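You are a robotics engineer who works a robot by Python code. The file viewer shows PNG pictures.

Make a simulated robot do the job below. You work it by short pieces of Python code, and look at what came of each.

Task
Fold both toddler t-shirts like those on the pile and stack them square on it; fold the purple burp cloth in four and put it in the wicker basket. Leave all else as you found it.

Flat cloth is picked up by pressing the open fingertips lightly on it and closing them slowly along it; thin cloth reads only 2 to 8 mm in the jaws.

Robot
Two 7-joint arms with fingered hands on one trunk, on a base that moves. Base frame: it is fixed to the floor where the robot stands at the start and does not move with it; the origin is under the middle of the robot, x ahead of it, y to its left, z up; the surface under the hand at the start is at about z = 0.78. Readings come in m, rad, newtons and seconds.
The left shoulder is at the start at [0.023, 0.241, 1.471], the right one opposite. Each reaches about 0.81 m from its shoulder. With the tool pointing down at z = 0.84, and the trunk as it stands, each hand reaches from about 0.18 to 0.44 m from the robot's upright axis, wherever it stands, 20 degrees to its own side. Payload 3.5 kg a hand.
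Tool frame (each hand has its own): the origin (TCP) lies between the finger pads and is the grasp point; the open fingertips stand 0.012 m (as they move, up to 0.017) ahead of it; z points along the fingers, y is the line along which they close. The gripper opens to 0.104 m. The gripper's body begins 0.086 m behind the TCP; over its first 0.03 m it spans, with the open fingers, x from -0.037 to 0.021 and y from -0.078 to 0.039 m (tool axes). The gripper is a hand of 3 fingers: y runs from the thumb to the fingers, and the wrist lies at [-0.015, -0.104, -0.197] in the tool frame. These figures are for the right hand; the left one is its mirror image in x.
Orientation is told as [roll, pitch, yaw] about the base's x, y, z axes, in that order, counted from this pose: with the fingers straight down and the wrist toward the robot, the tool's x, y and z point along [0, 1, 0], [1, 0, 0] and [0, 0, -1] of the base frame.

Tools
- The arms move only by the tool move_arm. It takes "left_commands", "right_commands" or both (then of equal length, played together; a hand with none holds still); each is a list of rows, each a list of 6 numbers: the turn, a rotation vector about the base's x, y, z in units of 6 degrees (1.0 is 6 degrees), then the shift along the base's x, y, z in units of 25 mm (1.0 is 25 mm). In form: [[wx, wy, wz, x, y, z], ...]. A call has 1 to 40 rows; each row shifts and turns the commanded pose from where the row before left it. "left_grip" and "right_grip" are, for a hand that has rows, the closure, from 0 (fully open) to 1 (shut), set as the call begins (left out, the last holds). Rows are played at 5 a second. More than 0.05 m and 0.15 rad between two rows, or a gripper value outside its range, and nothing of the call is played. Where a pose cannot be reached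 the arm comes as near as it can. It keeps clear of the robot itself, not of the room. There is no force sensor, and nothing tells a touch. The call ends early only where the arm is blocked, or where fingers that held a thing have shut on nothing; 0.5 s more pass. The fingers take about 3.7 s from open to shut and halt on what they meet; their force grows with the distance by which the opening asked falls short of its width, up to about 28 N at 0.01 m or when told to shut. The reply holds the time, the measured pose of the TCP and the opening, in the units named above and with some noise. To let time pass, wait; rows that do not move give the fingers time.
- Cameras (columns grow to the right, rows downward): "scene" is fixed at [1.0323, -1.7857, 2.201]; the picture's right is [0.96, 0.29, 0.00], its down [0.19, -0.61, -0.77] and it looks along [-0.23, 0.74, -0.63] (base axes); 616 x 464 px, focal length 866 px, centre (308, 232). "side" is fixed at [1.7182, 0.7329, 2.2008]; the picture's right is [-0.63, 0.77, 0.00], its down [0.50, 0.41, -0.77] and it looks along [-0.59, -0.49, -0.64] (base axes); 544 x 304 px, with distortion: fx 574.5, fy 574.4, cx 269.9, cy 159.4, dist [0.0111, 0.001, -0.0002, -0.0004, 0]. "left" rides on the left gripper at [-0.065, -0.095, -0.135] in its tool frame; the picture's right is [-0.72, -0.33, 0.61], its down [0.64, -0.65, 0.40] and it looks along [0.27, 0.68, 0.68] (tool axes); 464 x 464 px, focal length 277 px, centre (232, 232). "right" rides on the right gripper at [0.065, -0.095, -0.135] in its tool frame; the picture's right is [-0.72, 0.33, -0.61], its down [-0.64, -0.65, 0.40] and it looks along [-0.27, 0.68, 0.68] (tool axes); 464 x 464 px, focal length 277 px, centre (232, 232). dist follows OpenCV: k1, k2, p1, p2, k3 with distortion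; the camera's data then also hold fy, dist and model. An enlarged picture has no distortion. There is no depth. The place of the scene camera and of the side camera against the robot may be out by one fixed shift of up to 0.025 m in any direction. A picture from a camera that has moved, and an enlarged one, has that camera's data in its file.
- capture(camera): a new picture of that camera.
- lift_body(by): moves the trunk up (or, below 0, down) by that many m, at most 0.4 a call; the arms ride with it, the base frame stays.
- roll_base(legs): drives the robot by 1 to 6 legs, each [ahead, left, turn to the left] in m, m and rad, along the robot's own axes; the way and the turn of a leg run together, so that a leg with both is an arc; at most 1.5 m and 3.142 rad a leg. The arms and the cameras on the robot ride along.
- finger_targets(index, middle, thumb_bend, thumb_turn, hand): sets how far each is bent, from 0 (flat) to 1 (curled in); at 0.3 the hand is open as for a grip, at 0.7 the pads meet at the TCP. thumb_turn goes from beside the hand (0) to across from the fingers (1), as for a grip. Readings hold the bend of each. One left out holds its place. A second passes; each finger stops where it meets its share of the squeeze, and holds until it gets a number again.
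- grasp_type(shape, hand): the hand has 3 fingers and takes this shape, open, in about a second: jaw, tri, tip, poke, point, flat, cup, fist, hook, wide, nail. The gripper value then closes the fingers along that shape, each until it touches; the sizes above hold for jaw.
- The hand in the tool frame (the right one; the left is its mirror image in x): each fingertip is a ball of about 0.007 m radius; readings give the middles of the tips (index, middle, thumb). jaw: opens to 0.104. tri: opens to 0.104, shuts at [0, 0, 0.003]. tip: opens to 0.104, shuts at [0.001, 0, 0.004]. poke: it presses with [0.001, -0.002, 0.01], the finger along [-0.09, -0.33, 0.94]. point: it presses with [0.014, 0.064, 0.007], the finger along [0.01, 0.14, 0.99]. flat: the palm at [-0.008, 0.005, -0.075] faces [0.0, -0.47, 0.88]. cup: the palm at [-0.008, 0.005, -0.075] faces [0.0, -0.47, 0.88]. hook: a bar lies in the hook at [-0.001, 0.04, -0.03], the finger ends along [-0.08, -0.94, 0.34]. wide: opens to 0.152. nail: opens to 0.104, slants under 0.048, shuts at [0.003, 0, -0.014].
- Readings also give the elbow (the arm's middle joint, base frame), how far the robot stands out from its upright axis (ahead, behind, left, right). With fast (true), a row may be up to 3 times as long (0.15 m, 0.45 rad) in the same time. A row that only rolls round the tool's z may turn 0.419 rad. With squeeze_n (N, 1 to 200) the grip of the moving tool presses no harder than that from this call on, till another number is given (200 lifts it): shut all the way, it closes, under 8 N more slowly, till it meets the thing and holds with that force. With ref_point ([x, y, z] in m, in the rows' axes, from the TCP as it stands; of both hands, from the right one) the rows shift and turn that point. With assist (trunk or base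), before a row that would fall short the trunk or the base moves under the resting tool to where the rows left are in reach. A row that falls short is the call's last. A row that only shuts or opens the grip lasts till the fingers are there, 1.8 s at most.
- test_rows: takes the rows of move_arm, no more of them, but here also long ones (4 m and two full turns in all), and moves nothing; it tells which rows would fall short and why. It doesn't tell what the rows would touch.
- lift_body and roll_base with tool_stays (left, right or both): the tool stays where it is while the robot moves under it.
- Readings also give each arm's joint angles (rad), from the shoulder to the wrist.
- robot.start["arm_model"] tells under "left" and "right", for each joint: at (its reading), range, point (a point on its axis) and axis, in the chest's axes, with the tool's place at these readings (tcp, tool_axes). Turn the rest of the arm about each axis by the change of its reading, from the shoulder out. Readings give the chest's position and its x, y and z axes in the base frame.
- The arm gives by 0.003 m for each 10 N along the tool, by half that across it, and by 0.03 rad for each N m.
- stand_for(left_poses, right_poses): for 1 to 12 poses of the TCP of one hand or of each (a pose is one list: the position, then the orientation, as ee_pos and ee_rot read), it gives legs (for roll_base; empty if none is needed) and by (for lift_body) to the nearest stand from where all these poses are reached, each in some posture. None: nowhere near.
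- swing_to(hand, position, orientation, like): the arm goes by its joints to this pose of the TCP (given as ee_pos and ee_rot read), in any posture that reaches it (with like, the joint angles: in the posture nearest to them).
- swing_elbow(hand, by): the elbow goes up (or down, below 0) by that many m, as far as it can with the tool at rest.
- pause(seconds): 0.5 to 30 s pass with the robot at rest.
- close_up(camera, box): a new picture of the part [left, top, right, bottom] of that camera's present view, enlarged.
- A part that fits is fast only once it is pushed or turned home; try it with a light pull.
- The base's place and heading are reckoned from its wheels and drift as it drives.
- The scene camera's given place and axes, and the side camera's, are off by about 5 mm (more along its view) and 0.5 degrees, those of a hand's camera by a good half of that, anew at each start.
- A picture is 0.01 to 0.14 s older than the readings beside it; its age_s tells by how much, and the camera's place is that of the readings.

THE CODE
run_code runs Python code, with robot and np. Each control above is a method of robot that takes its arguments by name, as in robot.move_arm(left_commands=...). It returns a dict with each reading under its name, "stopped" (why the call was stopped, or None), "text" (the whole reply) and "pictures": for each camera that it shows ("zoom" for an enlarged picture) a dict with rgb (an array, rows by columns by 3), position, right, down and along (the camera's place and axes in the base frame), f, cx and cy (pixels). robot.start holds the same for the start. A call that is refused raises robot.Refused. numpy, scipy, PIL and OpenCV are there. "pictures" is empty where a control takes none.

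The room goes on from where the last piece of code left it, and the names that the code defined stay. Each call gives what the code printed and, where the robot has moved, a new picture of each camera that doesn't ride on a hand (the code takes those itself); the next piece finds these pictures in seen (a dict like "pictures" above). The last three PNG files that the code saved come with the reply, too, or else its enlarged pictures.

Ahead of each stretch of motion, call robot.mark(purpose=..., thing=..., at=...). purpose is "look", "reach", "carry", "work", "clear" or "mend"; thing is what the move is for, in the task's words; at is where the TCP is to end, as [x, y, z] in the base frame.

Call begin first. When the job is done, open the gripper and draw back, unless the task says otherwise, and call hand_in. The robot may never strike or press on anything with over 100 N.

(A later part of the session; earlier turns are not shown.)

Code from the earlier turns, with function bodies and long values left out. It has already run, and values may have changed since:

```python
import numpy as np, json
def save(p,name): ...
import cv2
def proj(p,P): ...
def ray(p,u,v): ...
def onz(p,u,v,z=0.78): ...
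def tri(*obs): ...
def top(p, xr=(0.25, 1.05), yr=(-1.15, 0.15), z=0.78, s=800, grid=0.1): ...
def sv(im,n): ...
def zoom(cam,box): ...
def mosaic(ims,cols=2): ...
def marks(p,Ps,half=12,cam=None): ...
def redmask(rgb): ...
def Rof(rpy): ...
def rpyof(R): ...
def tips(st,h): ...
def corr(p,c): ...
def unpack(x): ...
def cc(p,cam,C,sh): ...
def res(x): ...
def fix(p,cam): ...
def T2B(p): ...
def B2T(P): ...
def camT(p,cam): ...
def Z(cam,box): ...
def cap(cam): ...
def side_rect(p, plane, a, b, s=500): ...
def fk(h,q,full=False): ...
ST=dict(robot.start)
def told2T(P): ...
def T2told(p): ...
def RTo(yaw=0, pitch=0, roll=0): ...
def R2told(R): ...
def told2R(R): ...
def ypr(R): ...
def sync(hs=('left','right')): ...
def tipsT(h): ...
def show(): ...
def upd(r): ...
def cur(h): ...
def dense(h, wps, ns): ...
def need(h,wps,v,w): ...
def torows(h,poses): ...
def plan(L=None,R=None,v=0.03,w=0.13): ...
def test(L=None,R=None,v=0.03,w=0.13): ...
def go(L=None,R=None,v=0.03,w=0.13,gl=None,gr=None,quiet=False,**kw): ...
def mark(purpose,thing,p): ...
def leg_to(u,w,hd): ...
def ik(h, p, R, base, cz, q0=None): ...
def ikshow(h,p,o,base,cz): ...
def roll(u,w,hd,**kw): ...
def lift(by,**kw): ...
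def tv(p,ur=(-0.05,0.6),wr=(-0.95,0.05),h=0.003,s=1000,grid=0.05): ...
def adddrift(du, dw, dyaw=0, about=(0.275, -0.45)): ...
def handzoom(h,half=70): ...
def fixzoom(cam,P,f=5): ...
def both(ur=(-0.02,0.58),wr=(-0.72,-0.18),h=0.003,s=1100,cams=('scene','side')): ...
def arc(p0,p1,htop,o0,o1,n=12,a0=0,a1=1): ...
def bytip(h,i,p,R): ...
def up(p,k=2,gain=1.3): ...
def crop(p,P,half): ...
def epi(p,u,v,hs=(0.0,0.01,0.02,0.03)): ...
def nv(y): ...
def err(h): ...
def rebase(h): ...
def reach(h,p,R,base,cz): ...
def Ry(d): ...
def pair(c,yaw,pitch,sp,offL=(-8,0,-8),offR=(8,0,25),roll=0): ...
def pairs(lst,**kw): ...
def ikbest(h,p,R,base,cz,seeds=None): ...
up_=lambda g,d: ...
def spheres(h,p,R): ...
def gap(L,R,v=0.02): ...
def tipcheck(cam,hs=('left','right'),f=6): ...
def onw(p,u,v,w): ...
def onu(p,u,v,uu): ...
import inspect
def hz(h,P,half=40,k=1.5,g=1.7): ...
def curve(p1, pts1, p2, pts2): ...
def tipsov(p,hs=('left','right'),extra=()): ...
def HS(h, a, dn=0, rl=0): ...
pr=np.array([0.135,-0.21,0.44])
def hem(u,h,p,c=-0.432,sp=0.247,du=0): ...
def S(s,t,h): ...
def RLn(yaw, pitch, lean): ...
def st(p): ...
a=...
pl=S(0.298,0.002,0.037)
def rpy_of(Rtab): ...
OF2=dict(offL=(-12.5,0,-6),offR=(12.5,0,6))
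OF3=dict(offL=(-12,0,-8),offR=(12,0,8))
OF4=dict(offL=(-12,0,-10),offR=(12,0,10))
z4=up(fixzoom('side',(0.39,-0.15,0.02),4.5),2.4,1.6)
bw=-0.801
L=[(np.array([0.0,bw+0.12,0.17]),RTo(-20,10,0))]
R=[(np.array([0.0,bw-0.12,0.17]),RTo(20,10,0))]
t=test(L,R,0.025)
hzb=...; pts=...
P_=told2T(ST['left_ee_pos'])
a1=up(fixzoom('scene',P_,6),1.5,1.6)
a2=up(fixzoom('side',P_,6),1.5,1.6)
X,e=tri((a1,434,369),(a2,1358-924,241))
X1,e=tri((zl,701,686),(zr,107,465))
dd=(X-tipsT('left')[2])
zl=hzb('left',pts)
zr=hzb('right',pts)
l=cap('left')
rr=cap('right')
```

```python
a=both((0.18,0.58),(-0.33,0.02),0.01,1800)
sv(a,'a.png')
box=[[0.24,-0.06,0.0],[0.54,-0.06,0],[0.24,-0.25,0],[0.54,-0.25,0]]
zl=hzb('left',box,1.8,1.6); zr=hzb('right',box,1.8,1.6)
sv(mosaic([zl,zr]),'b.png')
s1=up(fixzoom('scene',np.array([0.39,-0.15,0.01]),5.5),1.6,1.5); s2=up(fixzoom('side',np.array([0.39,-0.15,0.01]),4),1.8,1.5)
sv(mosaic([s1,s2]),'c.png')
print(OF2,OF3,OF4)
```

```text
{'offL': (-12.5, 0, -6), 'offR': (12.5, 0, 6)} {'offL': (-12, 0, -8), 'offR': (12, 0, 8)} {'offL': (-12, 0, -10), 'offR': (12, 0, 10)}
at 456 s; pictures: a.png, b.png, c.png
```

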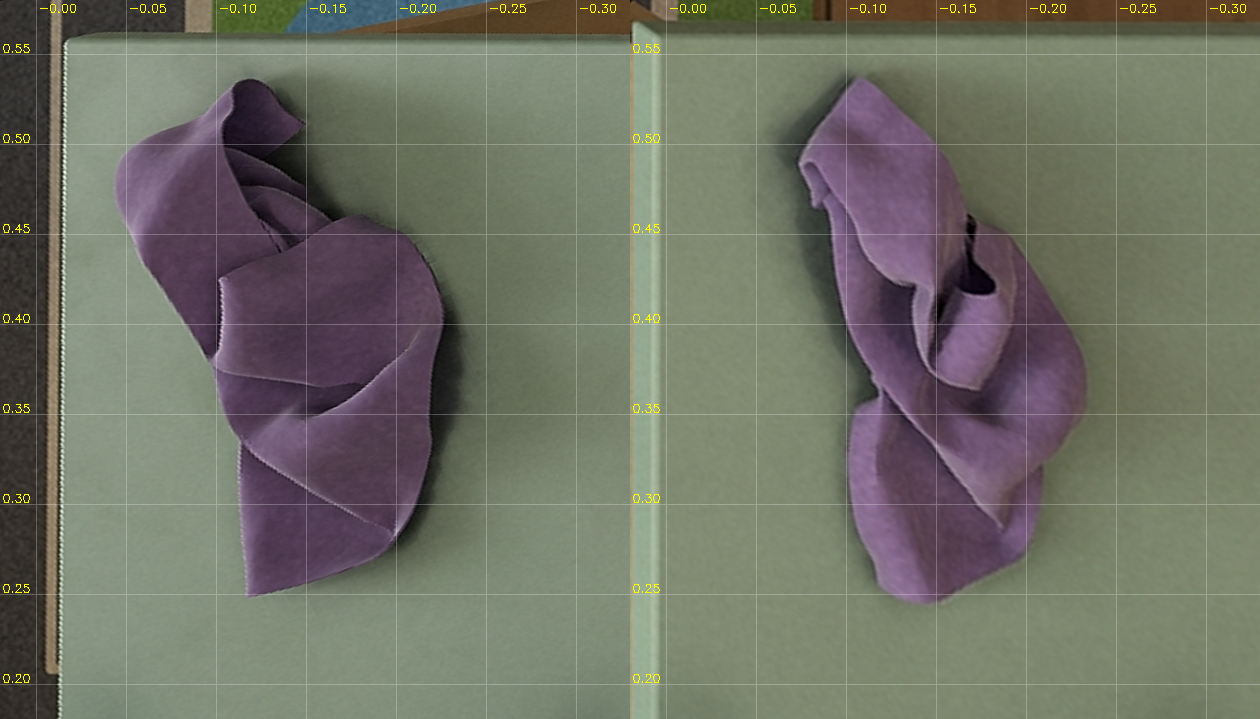

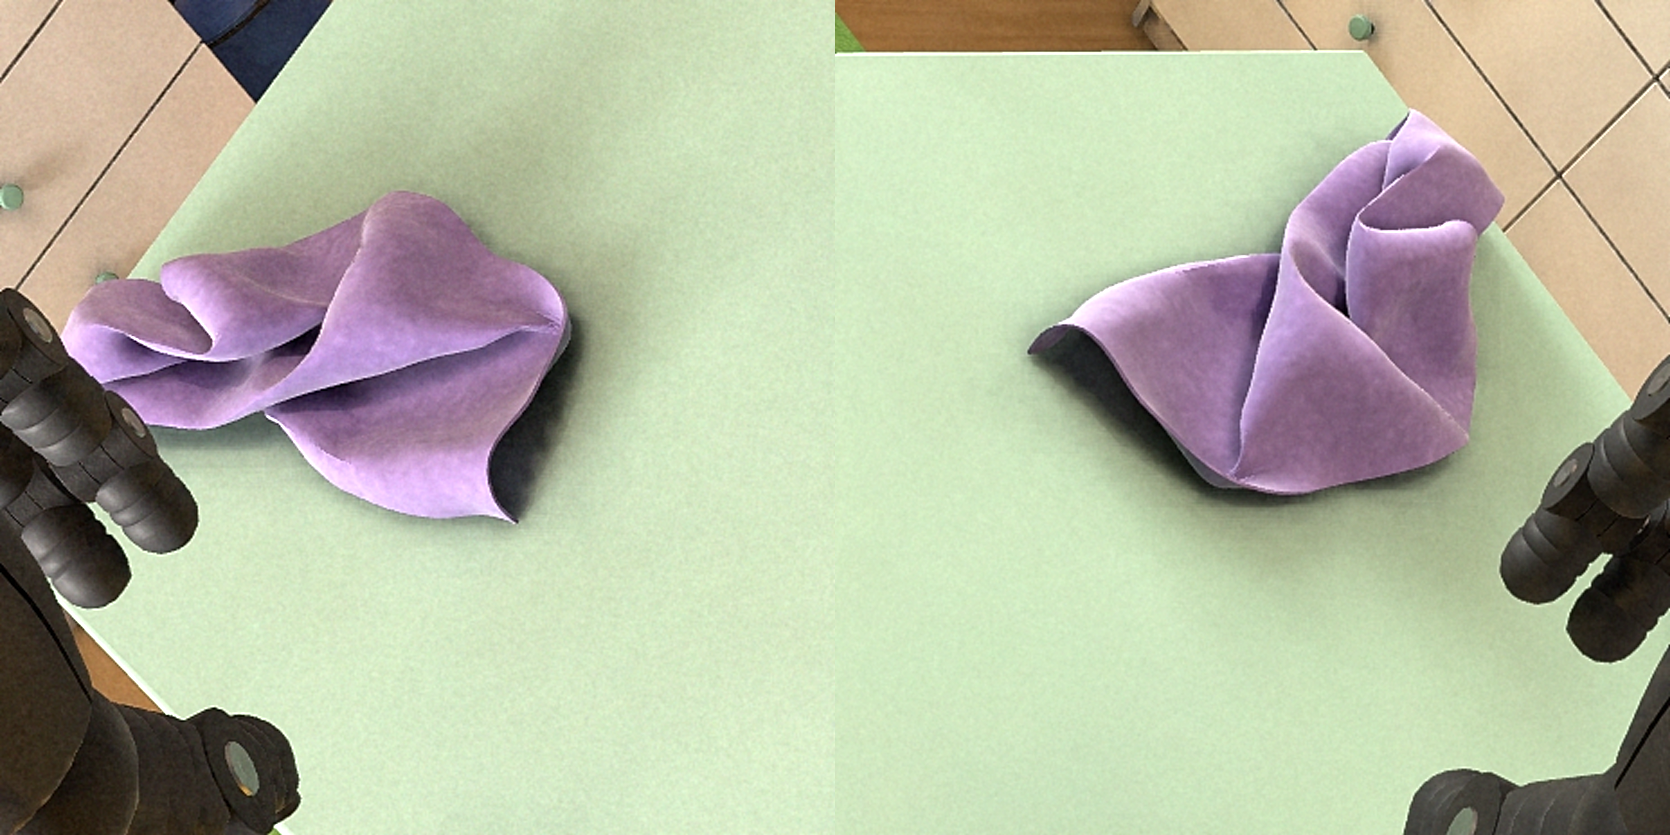

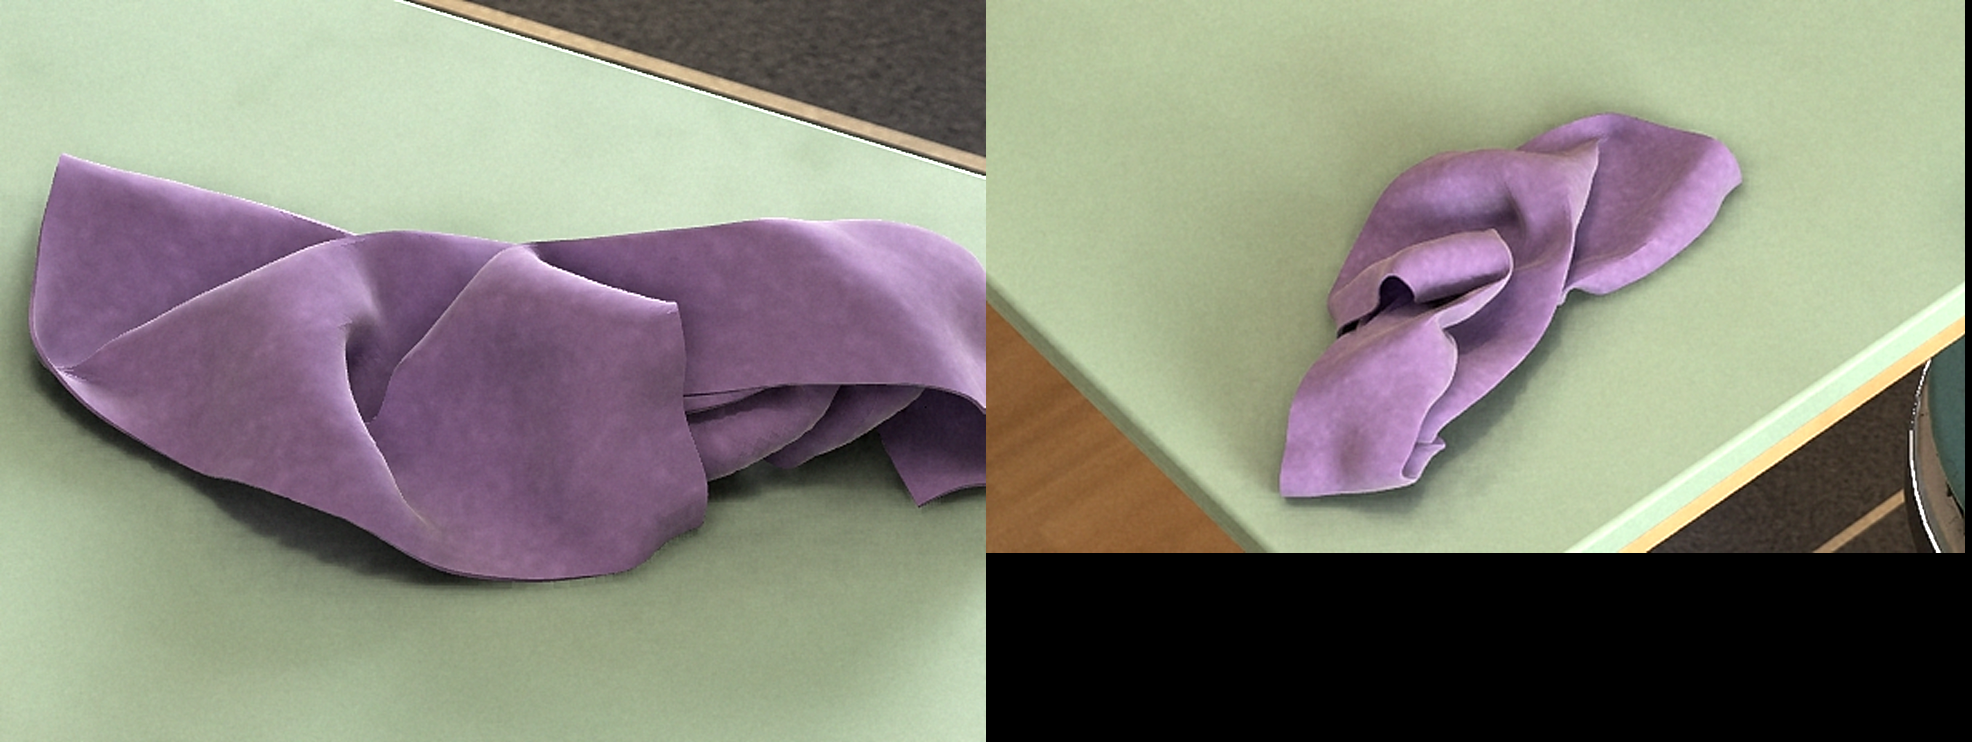

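```python
print(epi(s1,678,302,(0.02,0.04,0.05,0.06,0.07,0.08)))
Pc=onz(s1,678,302,0.055)
A=up(fixzoom('scene',Pc,6),1.4,1.5); B=up(fixzoom('side',Pc,6),1.6,1.5); C=hz('left',Pc,40,1.8,1.6); D=hz('right',Pc,40,1.8,1.6)
ims=[]
for p in (A,B,C,D):
    im=p['rgb'].copy()
    for hh in (0.03,0.04,0.05,0.06,0.07,0.08):
        u,v=proj(p,onz(s1,678,302,hh)); cv2.circle(im,(int(u),int(v)),3,(0,255,0),1); cv2.putText(im,str(int(hh*100)),(int(u)+4,int(v)),0,0.4,(0,255,0),1)
    ims.append(im)
sv(mosaic(ims),'a.png')
```

```text
[[ 0.4287 -0.1114  0.02  ]
 [ 0.4347 -0.1328  0.04  ]
 [ 0.4377 -0.1434  0.05  ]
 [ 0.4407 -0.1541  0.06  ]
 [ 0.4437 -0.1648  0.07  ]
 [ 0.4467 -0.1754  0.08  ]]
at 456 s; pictures: a.png
```

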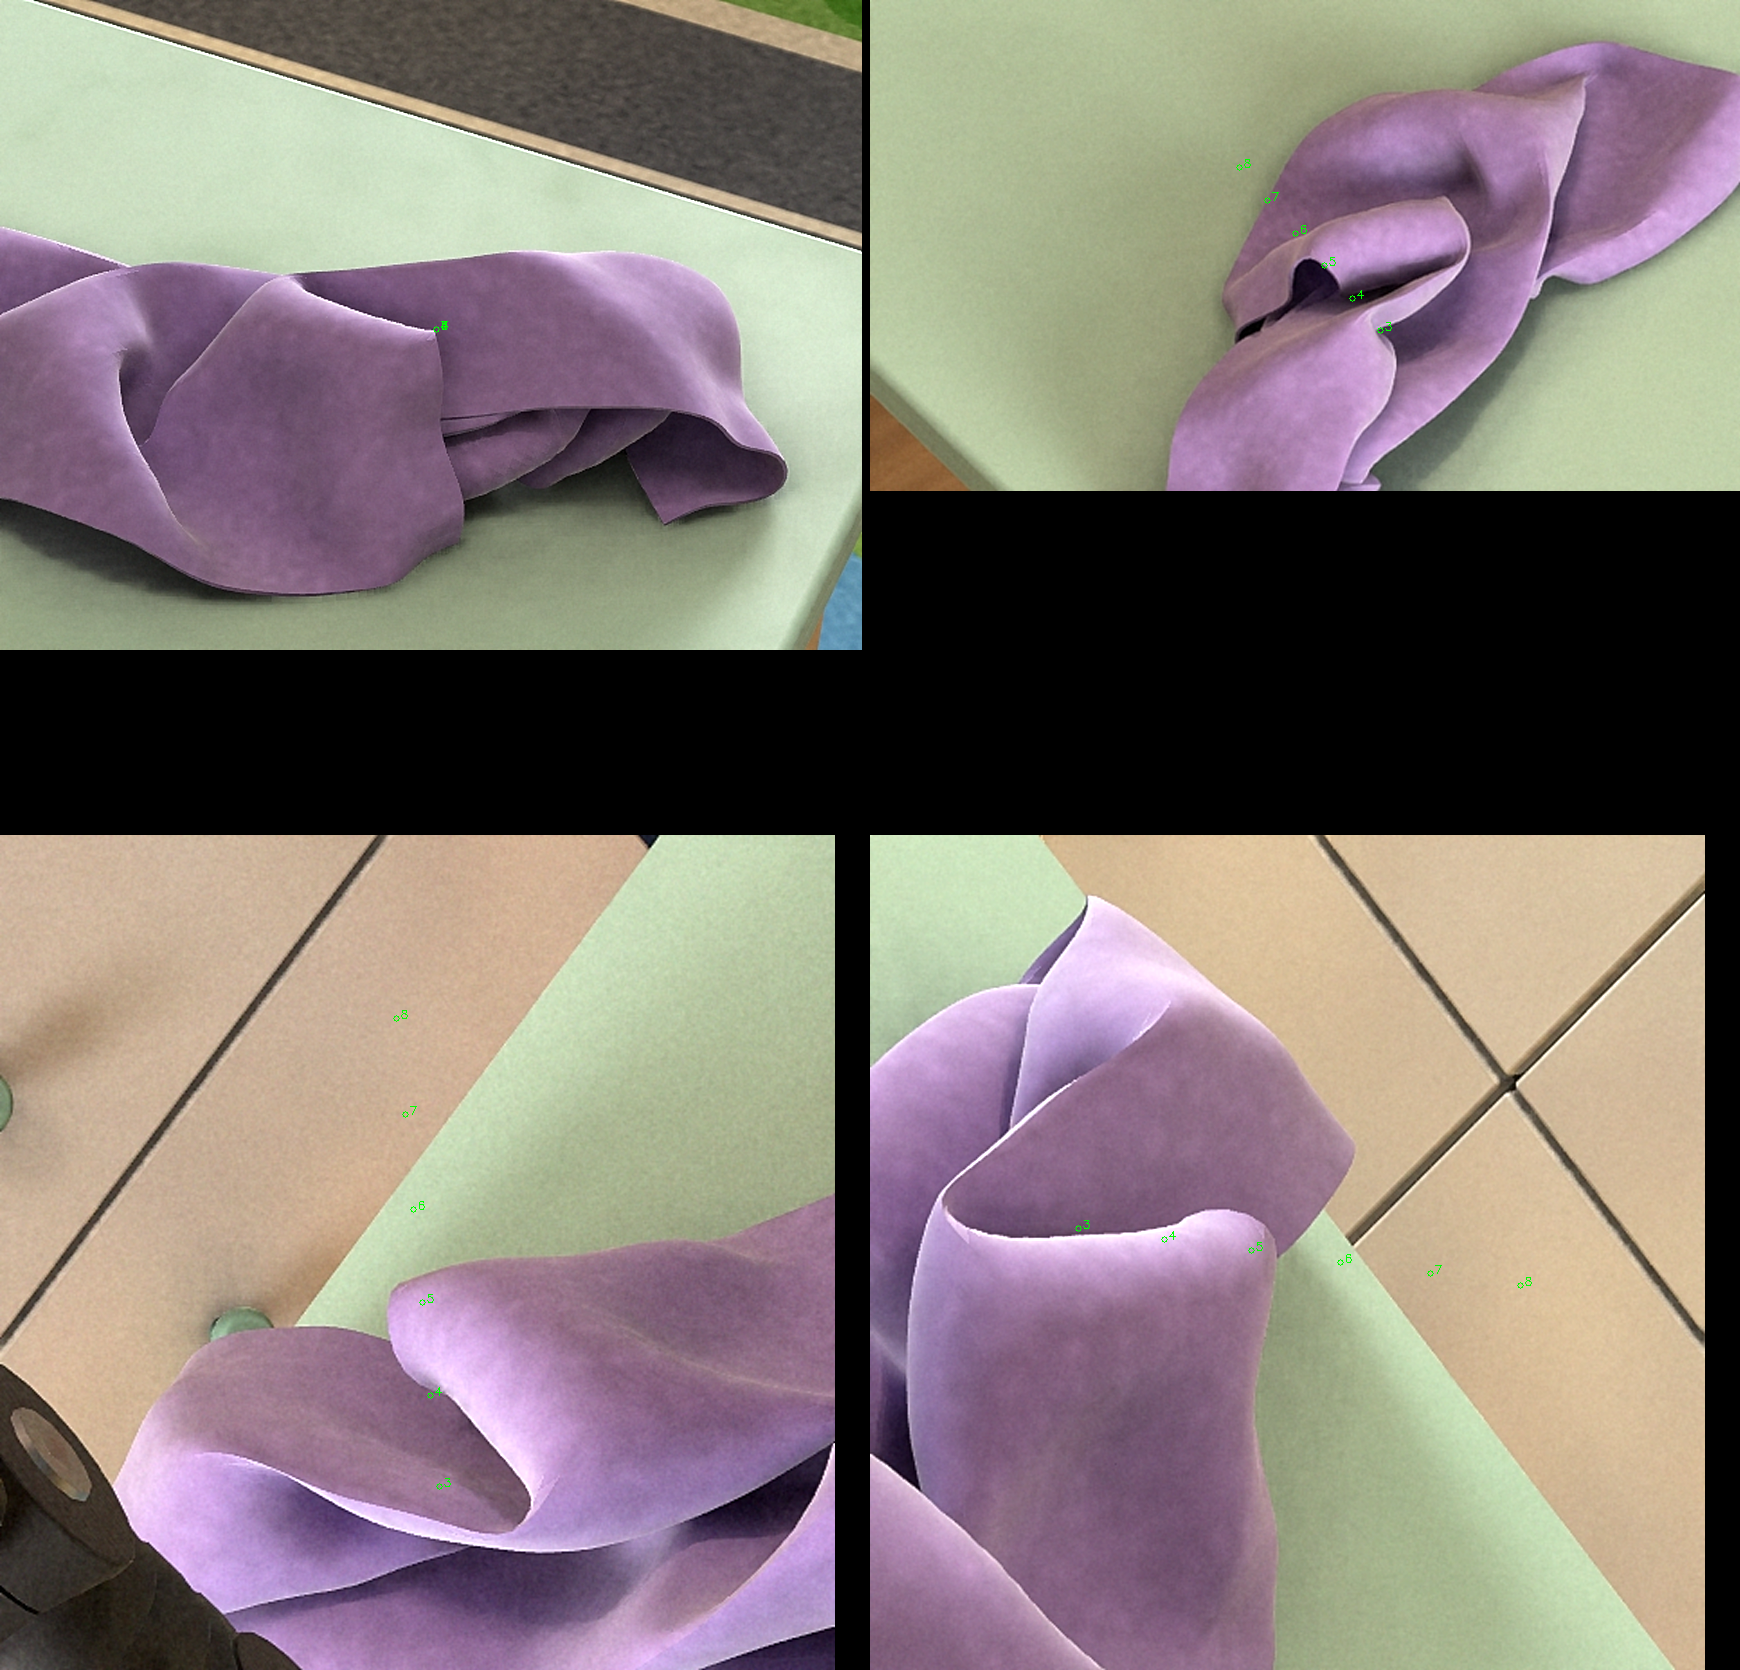

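```python
Pc=np.array([0.275,-0.145,0.012])
C=hz('left',Pc,45,1.8,1.6); D=hz('right',Pc,45,1.8,1.6)
sv(mosaic([C,D]),'a.png')
print(C['position'],D['position'])
```

```text
[ 0.0370395  -0.06248645  0.2867355 ] [ 0.04038412 -0.26216655  0.28462753]
at 456 s; pictures: a.png
```

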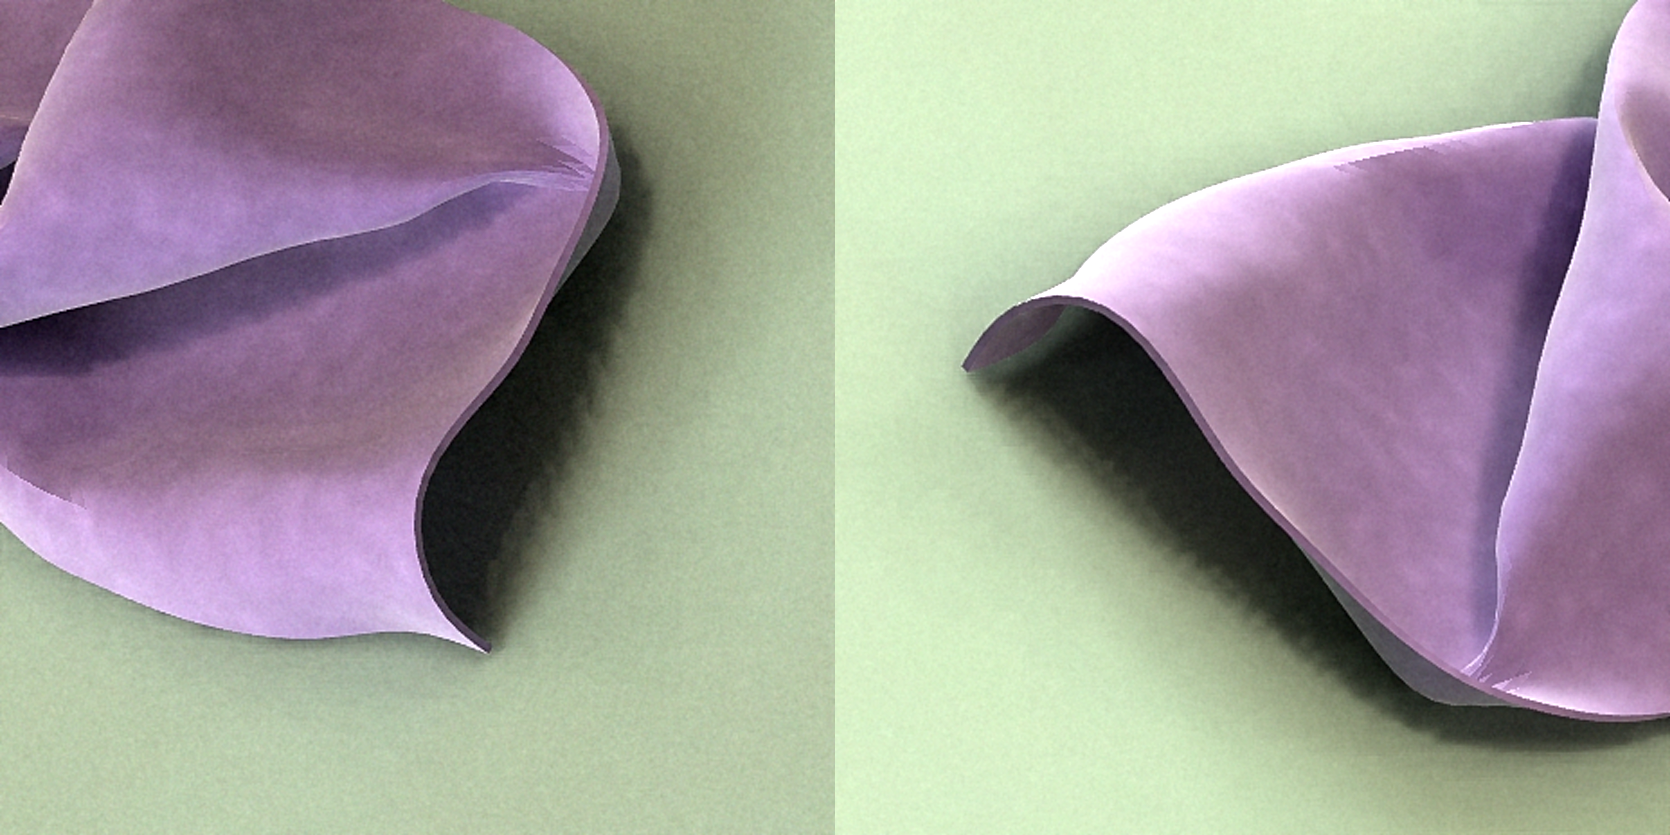

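```python
print(tri((C,490,650),(D,966-835,369)), tri((C,490,650),(s1,62,155)), tri((C,603,175),(D,1478-835,683)),tri((C,603,175),(s1,60,375)))
poly=[(62,155),(52,185),(42,230),(34,285),(32,320),(38,348),(60,375),(110,420)]
curve(C,[(455,620),(425,565),(418,510),(445,440),(500,375),(550,295)],s1,poly)
curve(D,[(x-835,y) for x,y in [(1000,322),(1060,299),(1120,320),(1180,390),(1250,485),(1340,585)]],s1,poly)
```

```text
(array([ 0.24985068, -0.12247673,  0.00342193]), [np.float64(0.0005615551645458841), np.float64(0.0005615551645459344)]) (array([ 0.24752504, -0.11981852,  0.01035024]), [np.float64(0.002277677486217183), np.float64(0.0022776774862171938)]) (array([ 0.28140407, -0.18964247,  0.00681309]), [np.float64(0.0012833150158448265), np.float64(0.0012833150158448785)]) (array([ 0.28182028, -0.19174452,  0.00275833]), [np.float64(0.0014011769129427787), np.float64(0.001401176912942672)])
(455, 620) [ 0.2502 -0.1219  0.0132] 0.0 4 280
(425, 565) [ 0.2531 -0.1258  0.0193] 0.0011 0 280
(418, 510) [ 0.2551 -0.1308  0.0241] 0.0012 0 280
(445, 440) [ 0.2567 -0.1391  0.0274] 0.0 11 280
(500, 375) [ 0.2587 -0.1509  0.0241] 0.0 53 280
(550, 295) [ 0.2622 -0.1645  0.0213] 0.0 88 280
(165, 322) [ 0.2502 -0.1223  0.0131] 0.0 6 280
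(225, 299) [ 0.253  -0.1263  0.0203] 0.0013 0 280
(285, 320) [ 0.2551 -0.1328  0.0254] 0.0004 0 280
(345, 390) [ 0.2569 -0.1434  0.0248] 0.0 33 280
(415, 485) [ 0.2599 -0.157   0.0211] 0.0 73 280
(505, 585) [ 0.2646 -0.1728  0.018 ] 0.0 109 280
at 456 s; pictures: none, as the robot has not moved
```

```python
Rs=RTo(2,38,0)
w1=bytip('left','thumb',(0.222,-0.136,0.045),Rs); w2=bytip('left','thumb',(0.238,-0.140,0.0098),Rs); w3=bytip('left','thumb',(0.276,-0.133,0.0095),Rs)
print(w2[0],w3[0],reach('left',*w3,(-0.214,-0.165,0),1.334))
t=test([w1,w2,w3],None); g=gap([w1,w2,w3],None)
if 'every row' in t['text'] and g>0.008:
    mark('reach','purple burp cloth',w3[0])
    go([w1,w2],None,v=[0.03,0.012])
    print(tipsT('left'))
    Pc=np.array([0.258,-0.14,0.015])
    C=hz('left',Pc,70,1.6,1.8); D=hz('right',Pc,45,1.6,1.6); A=up(fixzoom('scene',Pc,6),1.3,1.5); B=up(fixzoom('side',Pc,6),1.5,1.5)
    sv(mosaic([C,D,A,B]),'a.png')
```

```text
[ 0.25584218 -0.13887663  0.02769594] [ 0.29384218 -0.13187663  0.02739594] 0.5576773872059826
TEST 10 every row is in reach
left fingertips at the last pose, as now bent (base frame): [[0.686, -0.233, 0.818], [0.689, -0.216, 0.818], [0.648, -0.223, 0.789]]
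min gap 0.091 at row 11 of 12 [0, 7]
NOTE ["left joints allow a turn about the tool's z of: [2.094, 0.0]"]
t 458.6 stopped None base [-0.214 -0.165] -0.0 chest z 1.3344
  left [ 0.2549 -0.138   0.0274] [ 1.9 38.1 -0.1] err mm [-0.9  0.9 -0.3] w 0.0323 tips h [38.2 38.7 10.2] bend [0.57, 0.57, 0.58, 1.0] q [ 0.2  -0.02 -0.89  1.03 -1.49 -0.83  1.92]
  right [ 0.1664 -0.2823  0.1707] [20.1  9.8 -0.2] err mm [-0.   0.8  0. ] w 0.0337 tips h [170.8 170.6 163.5] bend [0.57, 0.57, 0.57, 1.0] q [ 0.23  0.65 -0.83  2.22  0.05 -1.16  0.73]
[[ 0.2753581  -0.14363518  0.03820779]
 [ 0.27671984 -0.12668145  0.03866237]
 [ 0.23752192 -0.13840189  0.01020179]]
at 459 s; pictures: scene, side, a.png
```

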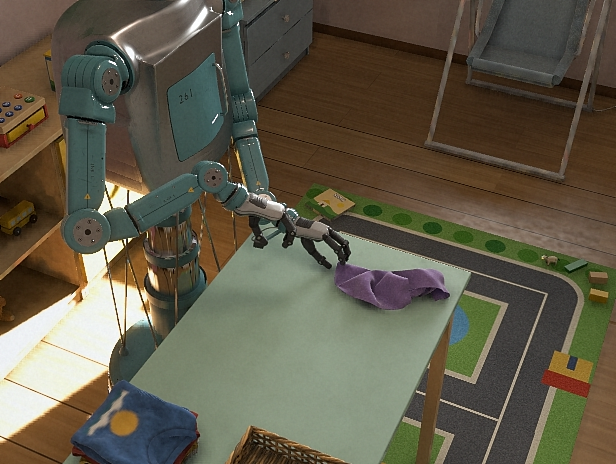

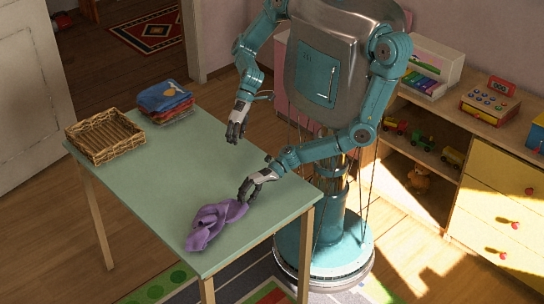

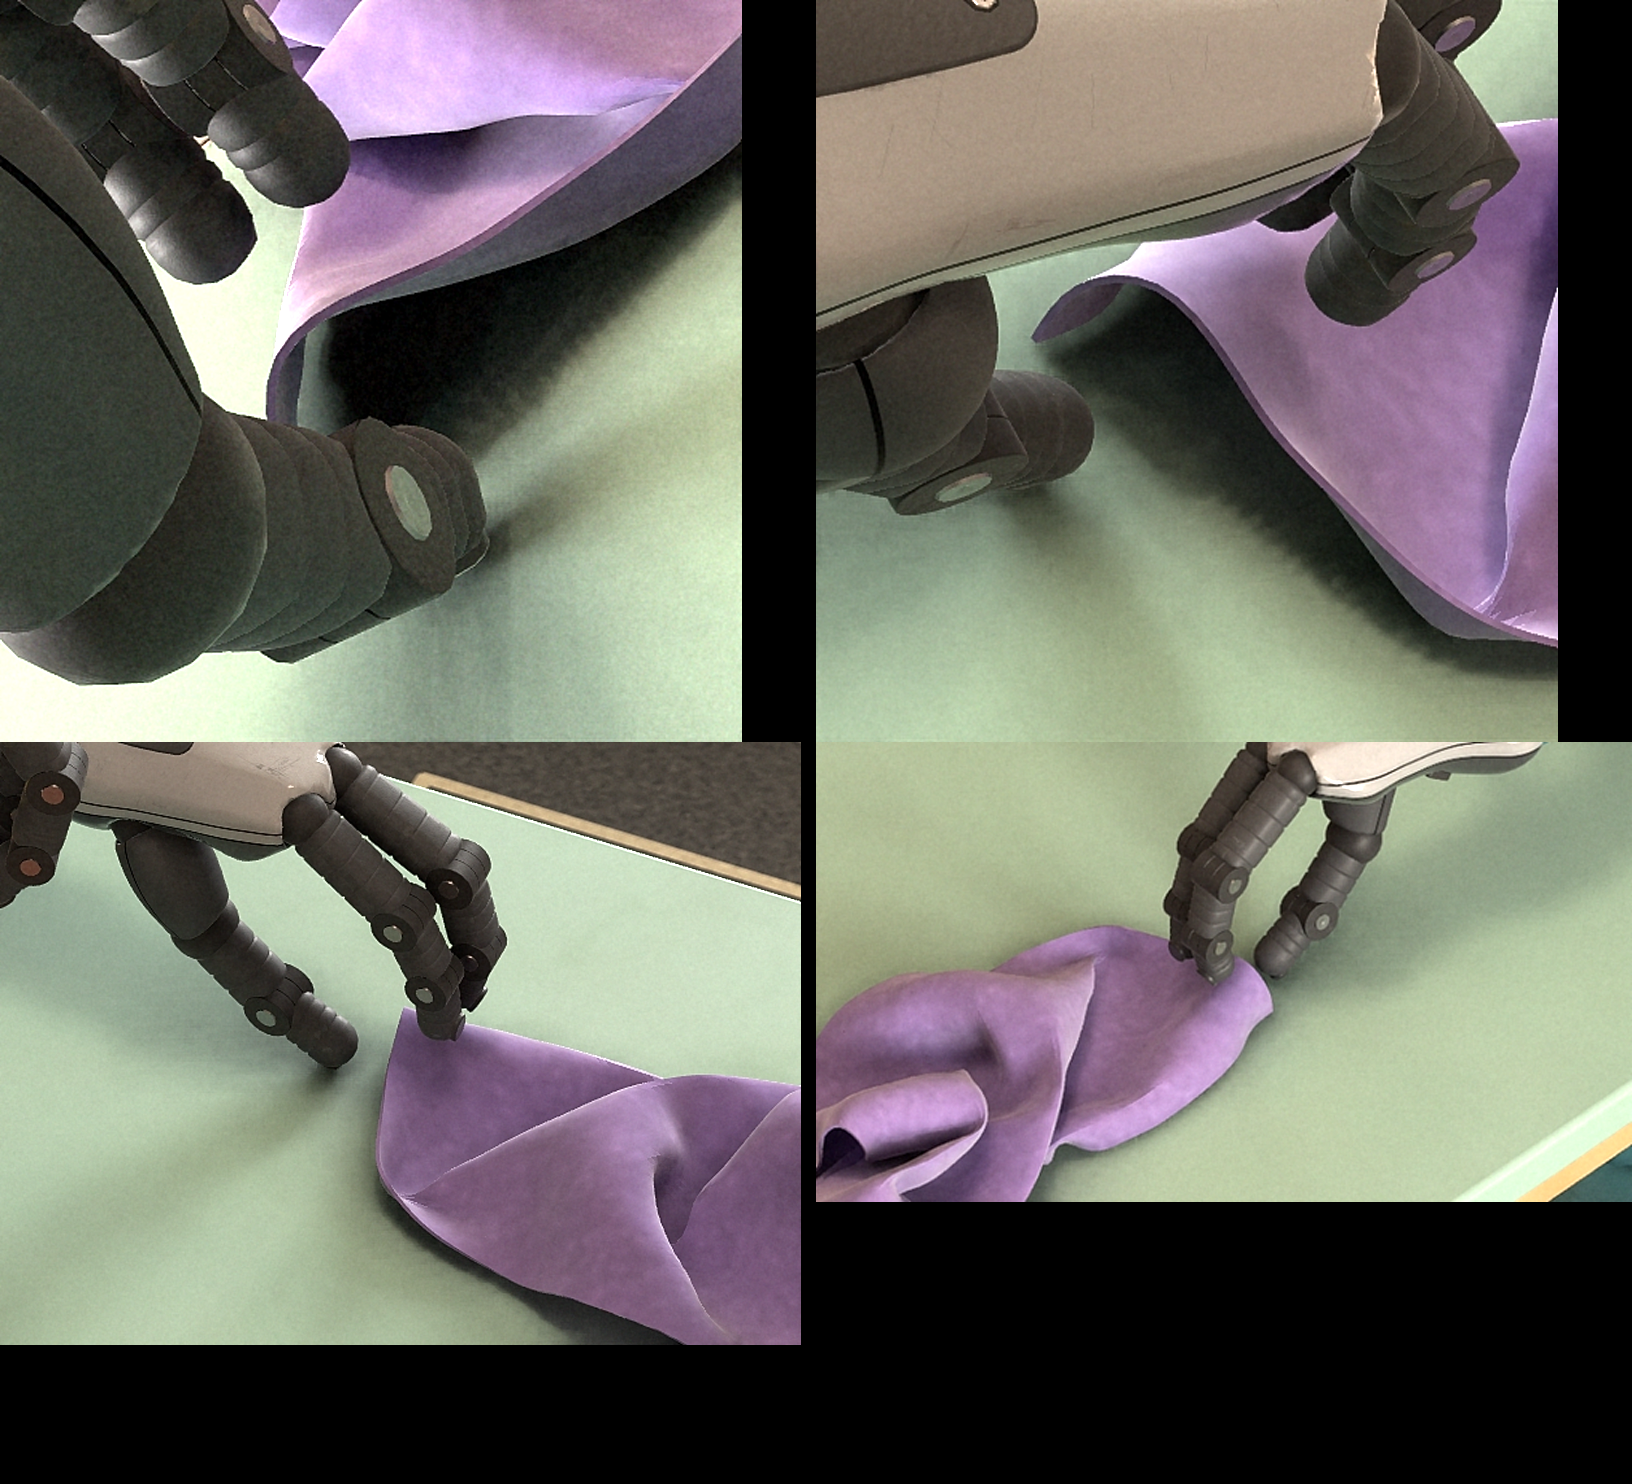

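```python
Rs=RTo(0,38,0)
w3=bytip('left','thumb',(0.276,-0.1345,0.0094),Rs)
mark('reach','purple burp cloth',w3[0])
go([w3],None,v=0.008)
print(tipsT('left'))
Pc=np.array([0.268,-0.135,0.018])
C=hz('left',Pc,70,1.6,1.8); D=hz('right',Pc,45,1.6,1.6); A=up(fixzoom('scene',Pc,6),1.3,1.5); B=up(fixzoom('side',Pc,6),1.5,1.5)
sv(mosaic([C,D,A,B]),'a.png')
```

```text
NOTE ["left joints allow a turn about the tool's z of: [3.316, -0.175]"]
t 460.0 stopped None base [-0.214 -0.165] -0.0 chest z 1.3344
  left [ 0.2921 -0.1348  0.027 ] [ 0.2 37.9  0. ] err mm [-1.3 -0.1  0.4] w 0.0343 tips h [37.7 38.2  9.9] bend [0.57, 0.57, 0.56, 1.0] q [ 0.3  -0.04 -0.88  0.91 -1.48 -0.76  1.97]
  right [ 0.1664 -0.2824  0.1707] [20.1  9.8 -0.2] err mm [-0.1  0.7  0. ] w 0.0337 tips h [170.8 170.6 163.5] bend [0.57, 0.57, 0.57, 1.0] q [ 0.23  0.65 -0.83  2.22  0.05 -1.16  0.73]
[[ 0.31243561 -0.14102717  0.03773706]
 [ 0.31428584 -0.12412035  0.0382125 ]
 [ 0.2746816  -0.13466403  0.00985436]]
at 460 s; pictures: scene, side, a.png
```

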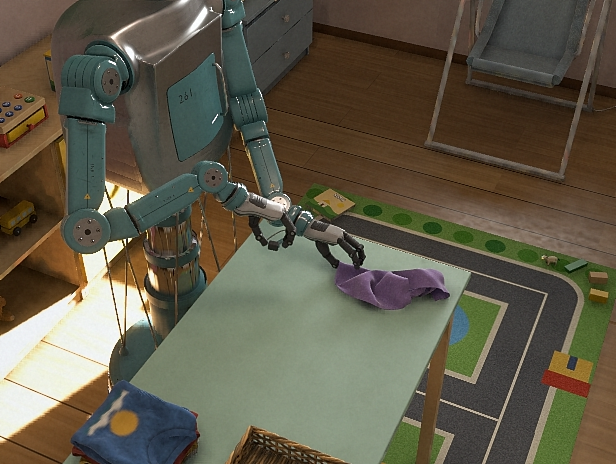

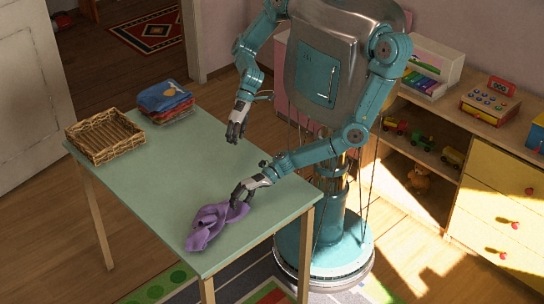

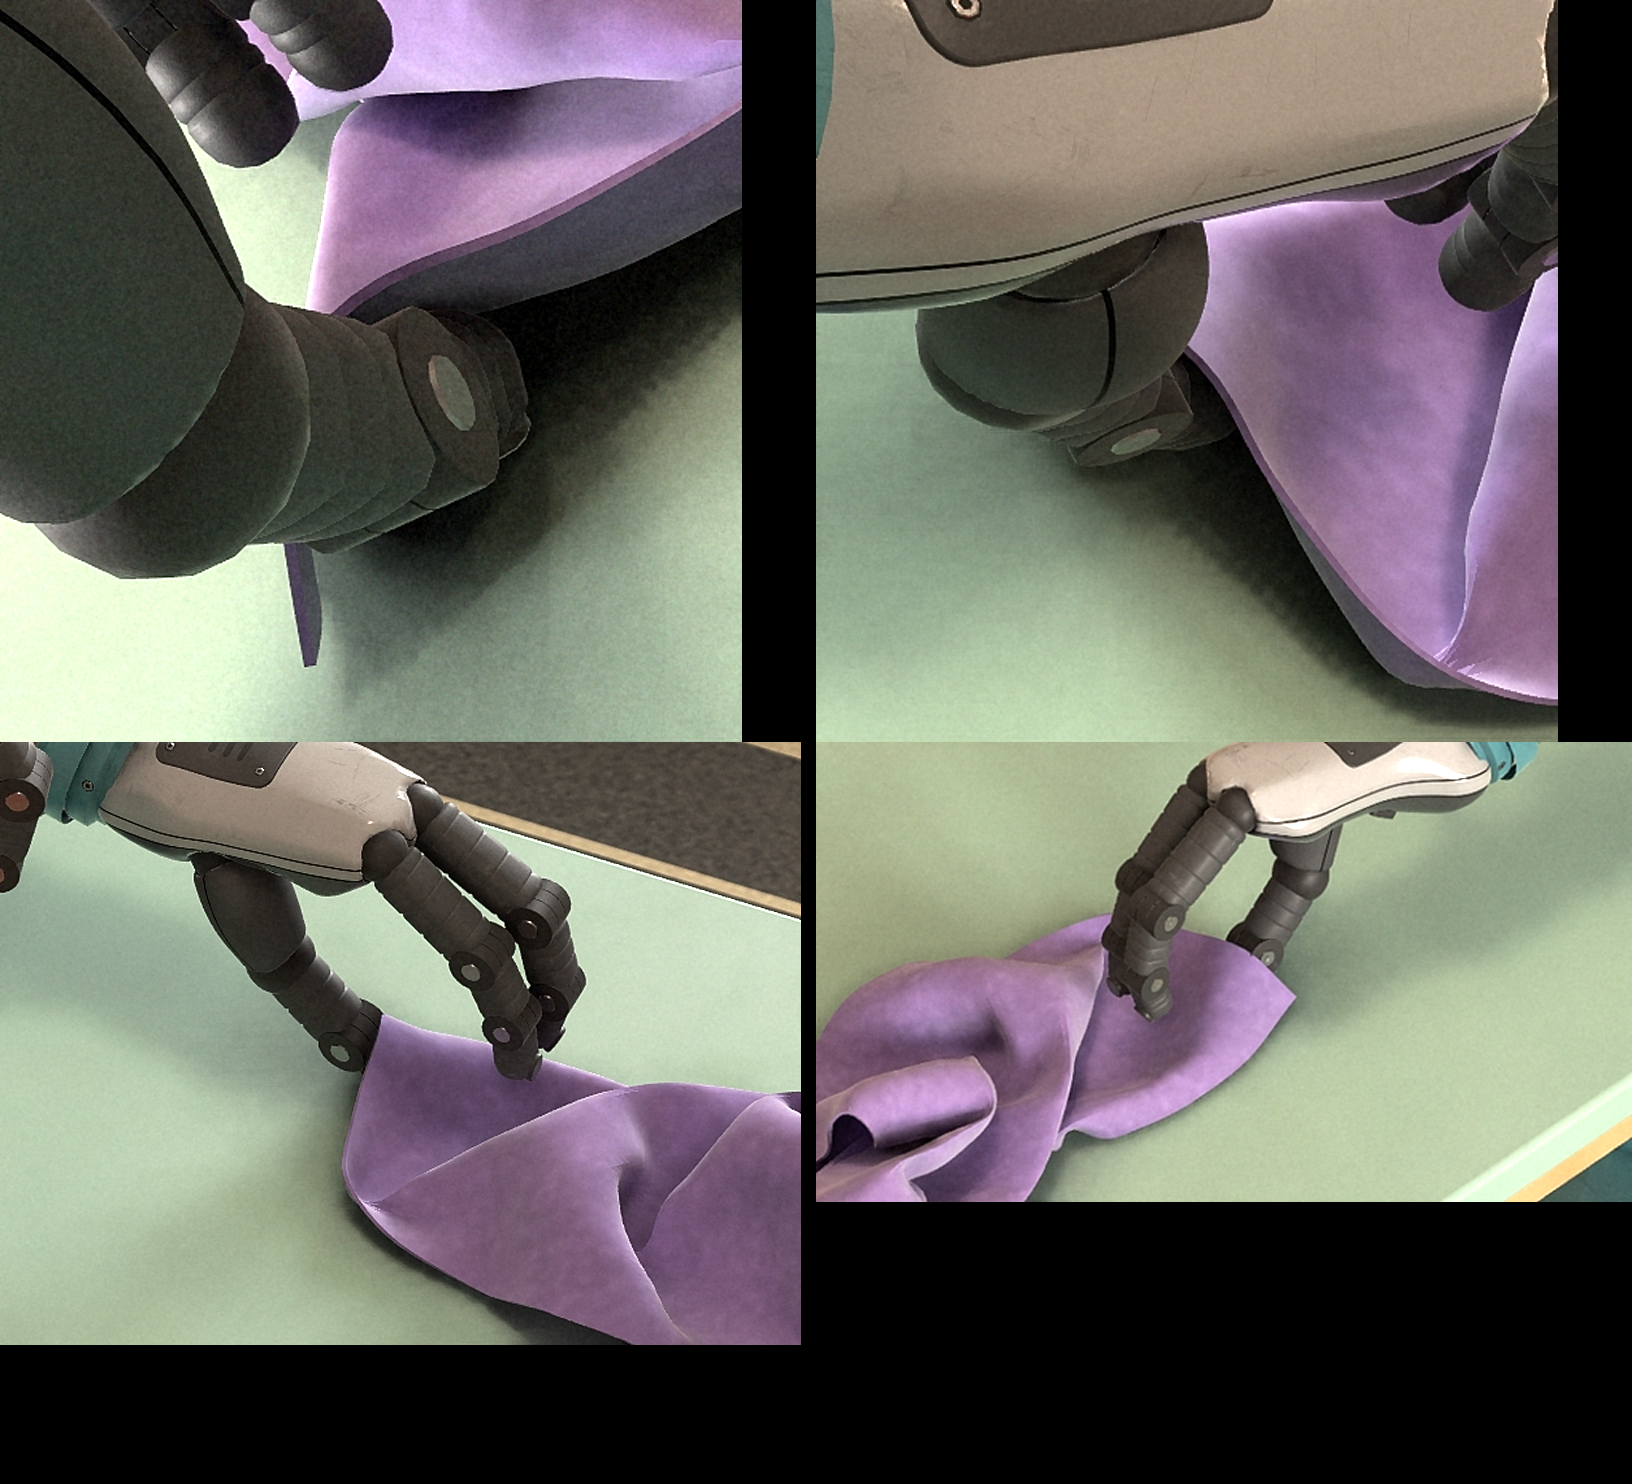

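```python
pc=np.array([0.2845,-0.1345,0.021])
mark('reach','purple burp cloth',pc)
p0=cur('left')[0]
go([(p0+(pc-p0)*k/6,Rs) for k in range(1,7)]+[(pc+[0,0,1e-5*k],Rs) for k in (1,2,3)],None,v=0.02,gl=1.0)
mark('carry','purple burp cloth',(0.27,-0.13,0.46))
go([(np.array([0.283,-0.134,0.06]),RTo(-6,34,0))],None,v=0.012)
Pc=np.array([0.283,-0.135,0.05])
C=hz('left',Pc,80,1.6,1.8); D=hz('right',Pc,55,1.6,1.6); A=up(fixzoom('scene',Pc,6),1.3,1.5); B=up(fixzoom('side',Pc,6),1.5,1.5)
sv(mosaic([C,D,A,B]),'a.png')
```

```text
NOTE ["left joints allow a turn about the tool's z of: [3.491, -0.175]"]
t 462.4 stopped None base [-0.214 -0.165] -0.0 chest z 1.3344
  left [ 0.2837 -0.1344  0.0208] [ 0.2 38.   0. ] err mm [-0.8  0.1 -0.2] w 0.0 tips h [18.5 17.  13.8] bend [0.7, 0.72, 0.7, 1.0] q [ 0.29 -0.03 -0.9   0.9  -1.5  -0.77  2.  ]
  right [ 0.1665 -0.2824  0.1707] [20.1  9.8 -0.2] err mm [0.1 0.7 0. ] w 0.0337 tips h [170.8 170.6 163.5] bend [0.57, 0.57, 0.57, 1.0] q [ 0.23  0.65 -0.83  2.22  0.05 -1.16  0.73]
NOTE ["left joints allow a turn about the tool's z of: [4.014, -0.349]"]
t 463.9 stopped None base [-0.214 -0.165] -0.0 chest z 1.3342
  left [ 0.2823 -0.1339  0.0596] [-5.9 34.  -0.3] err mm [-0.7  0.1 -0.4] w 0.0 tips h [56.8 55.2 53.1] bend [0.71, 0.72, 0.71, 1.0] q [ 0.23  0.09 -0.84  1.26 -1.14 -0.64  1.55]
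  right [ 0.1665 -0.2825  0.1706] [20.1  9.8 -0.2] err mm [ 0.   0.6 -0.1] w 0.0337 tips h [170.7 170.5 163.4] bend [0.57, 0.57, 0.57, 1.0] q [ 0.23  0.65 -0.83  2.22  0.05 -1.16  0.73]
at 464 s; pictures: scene, side, a.png
```

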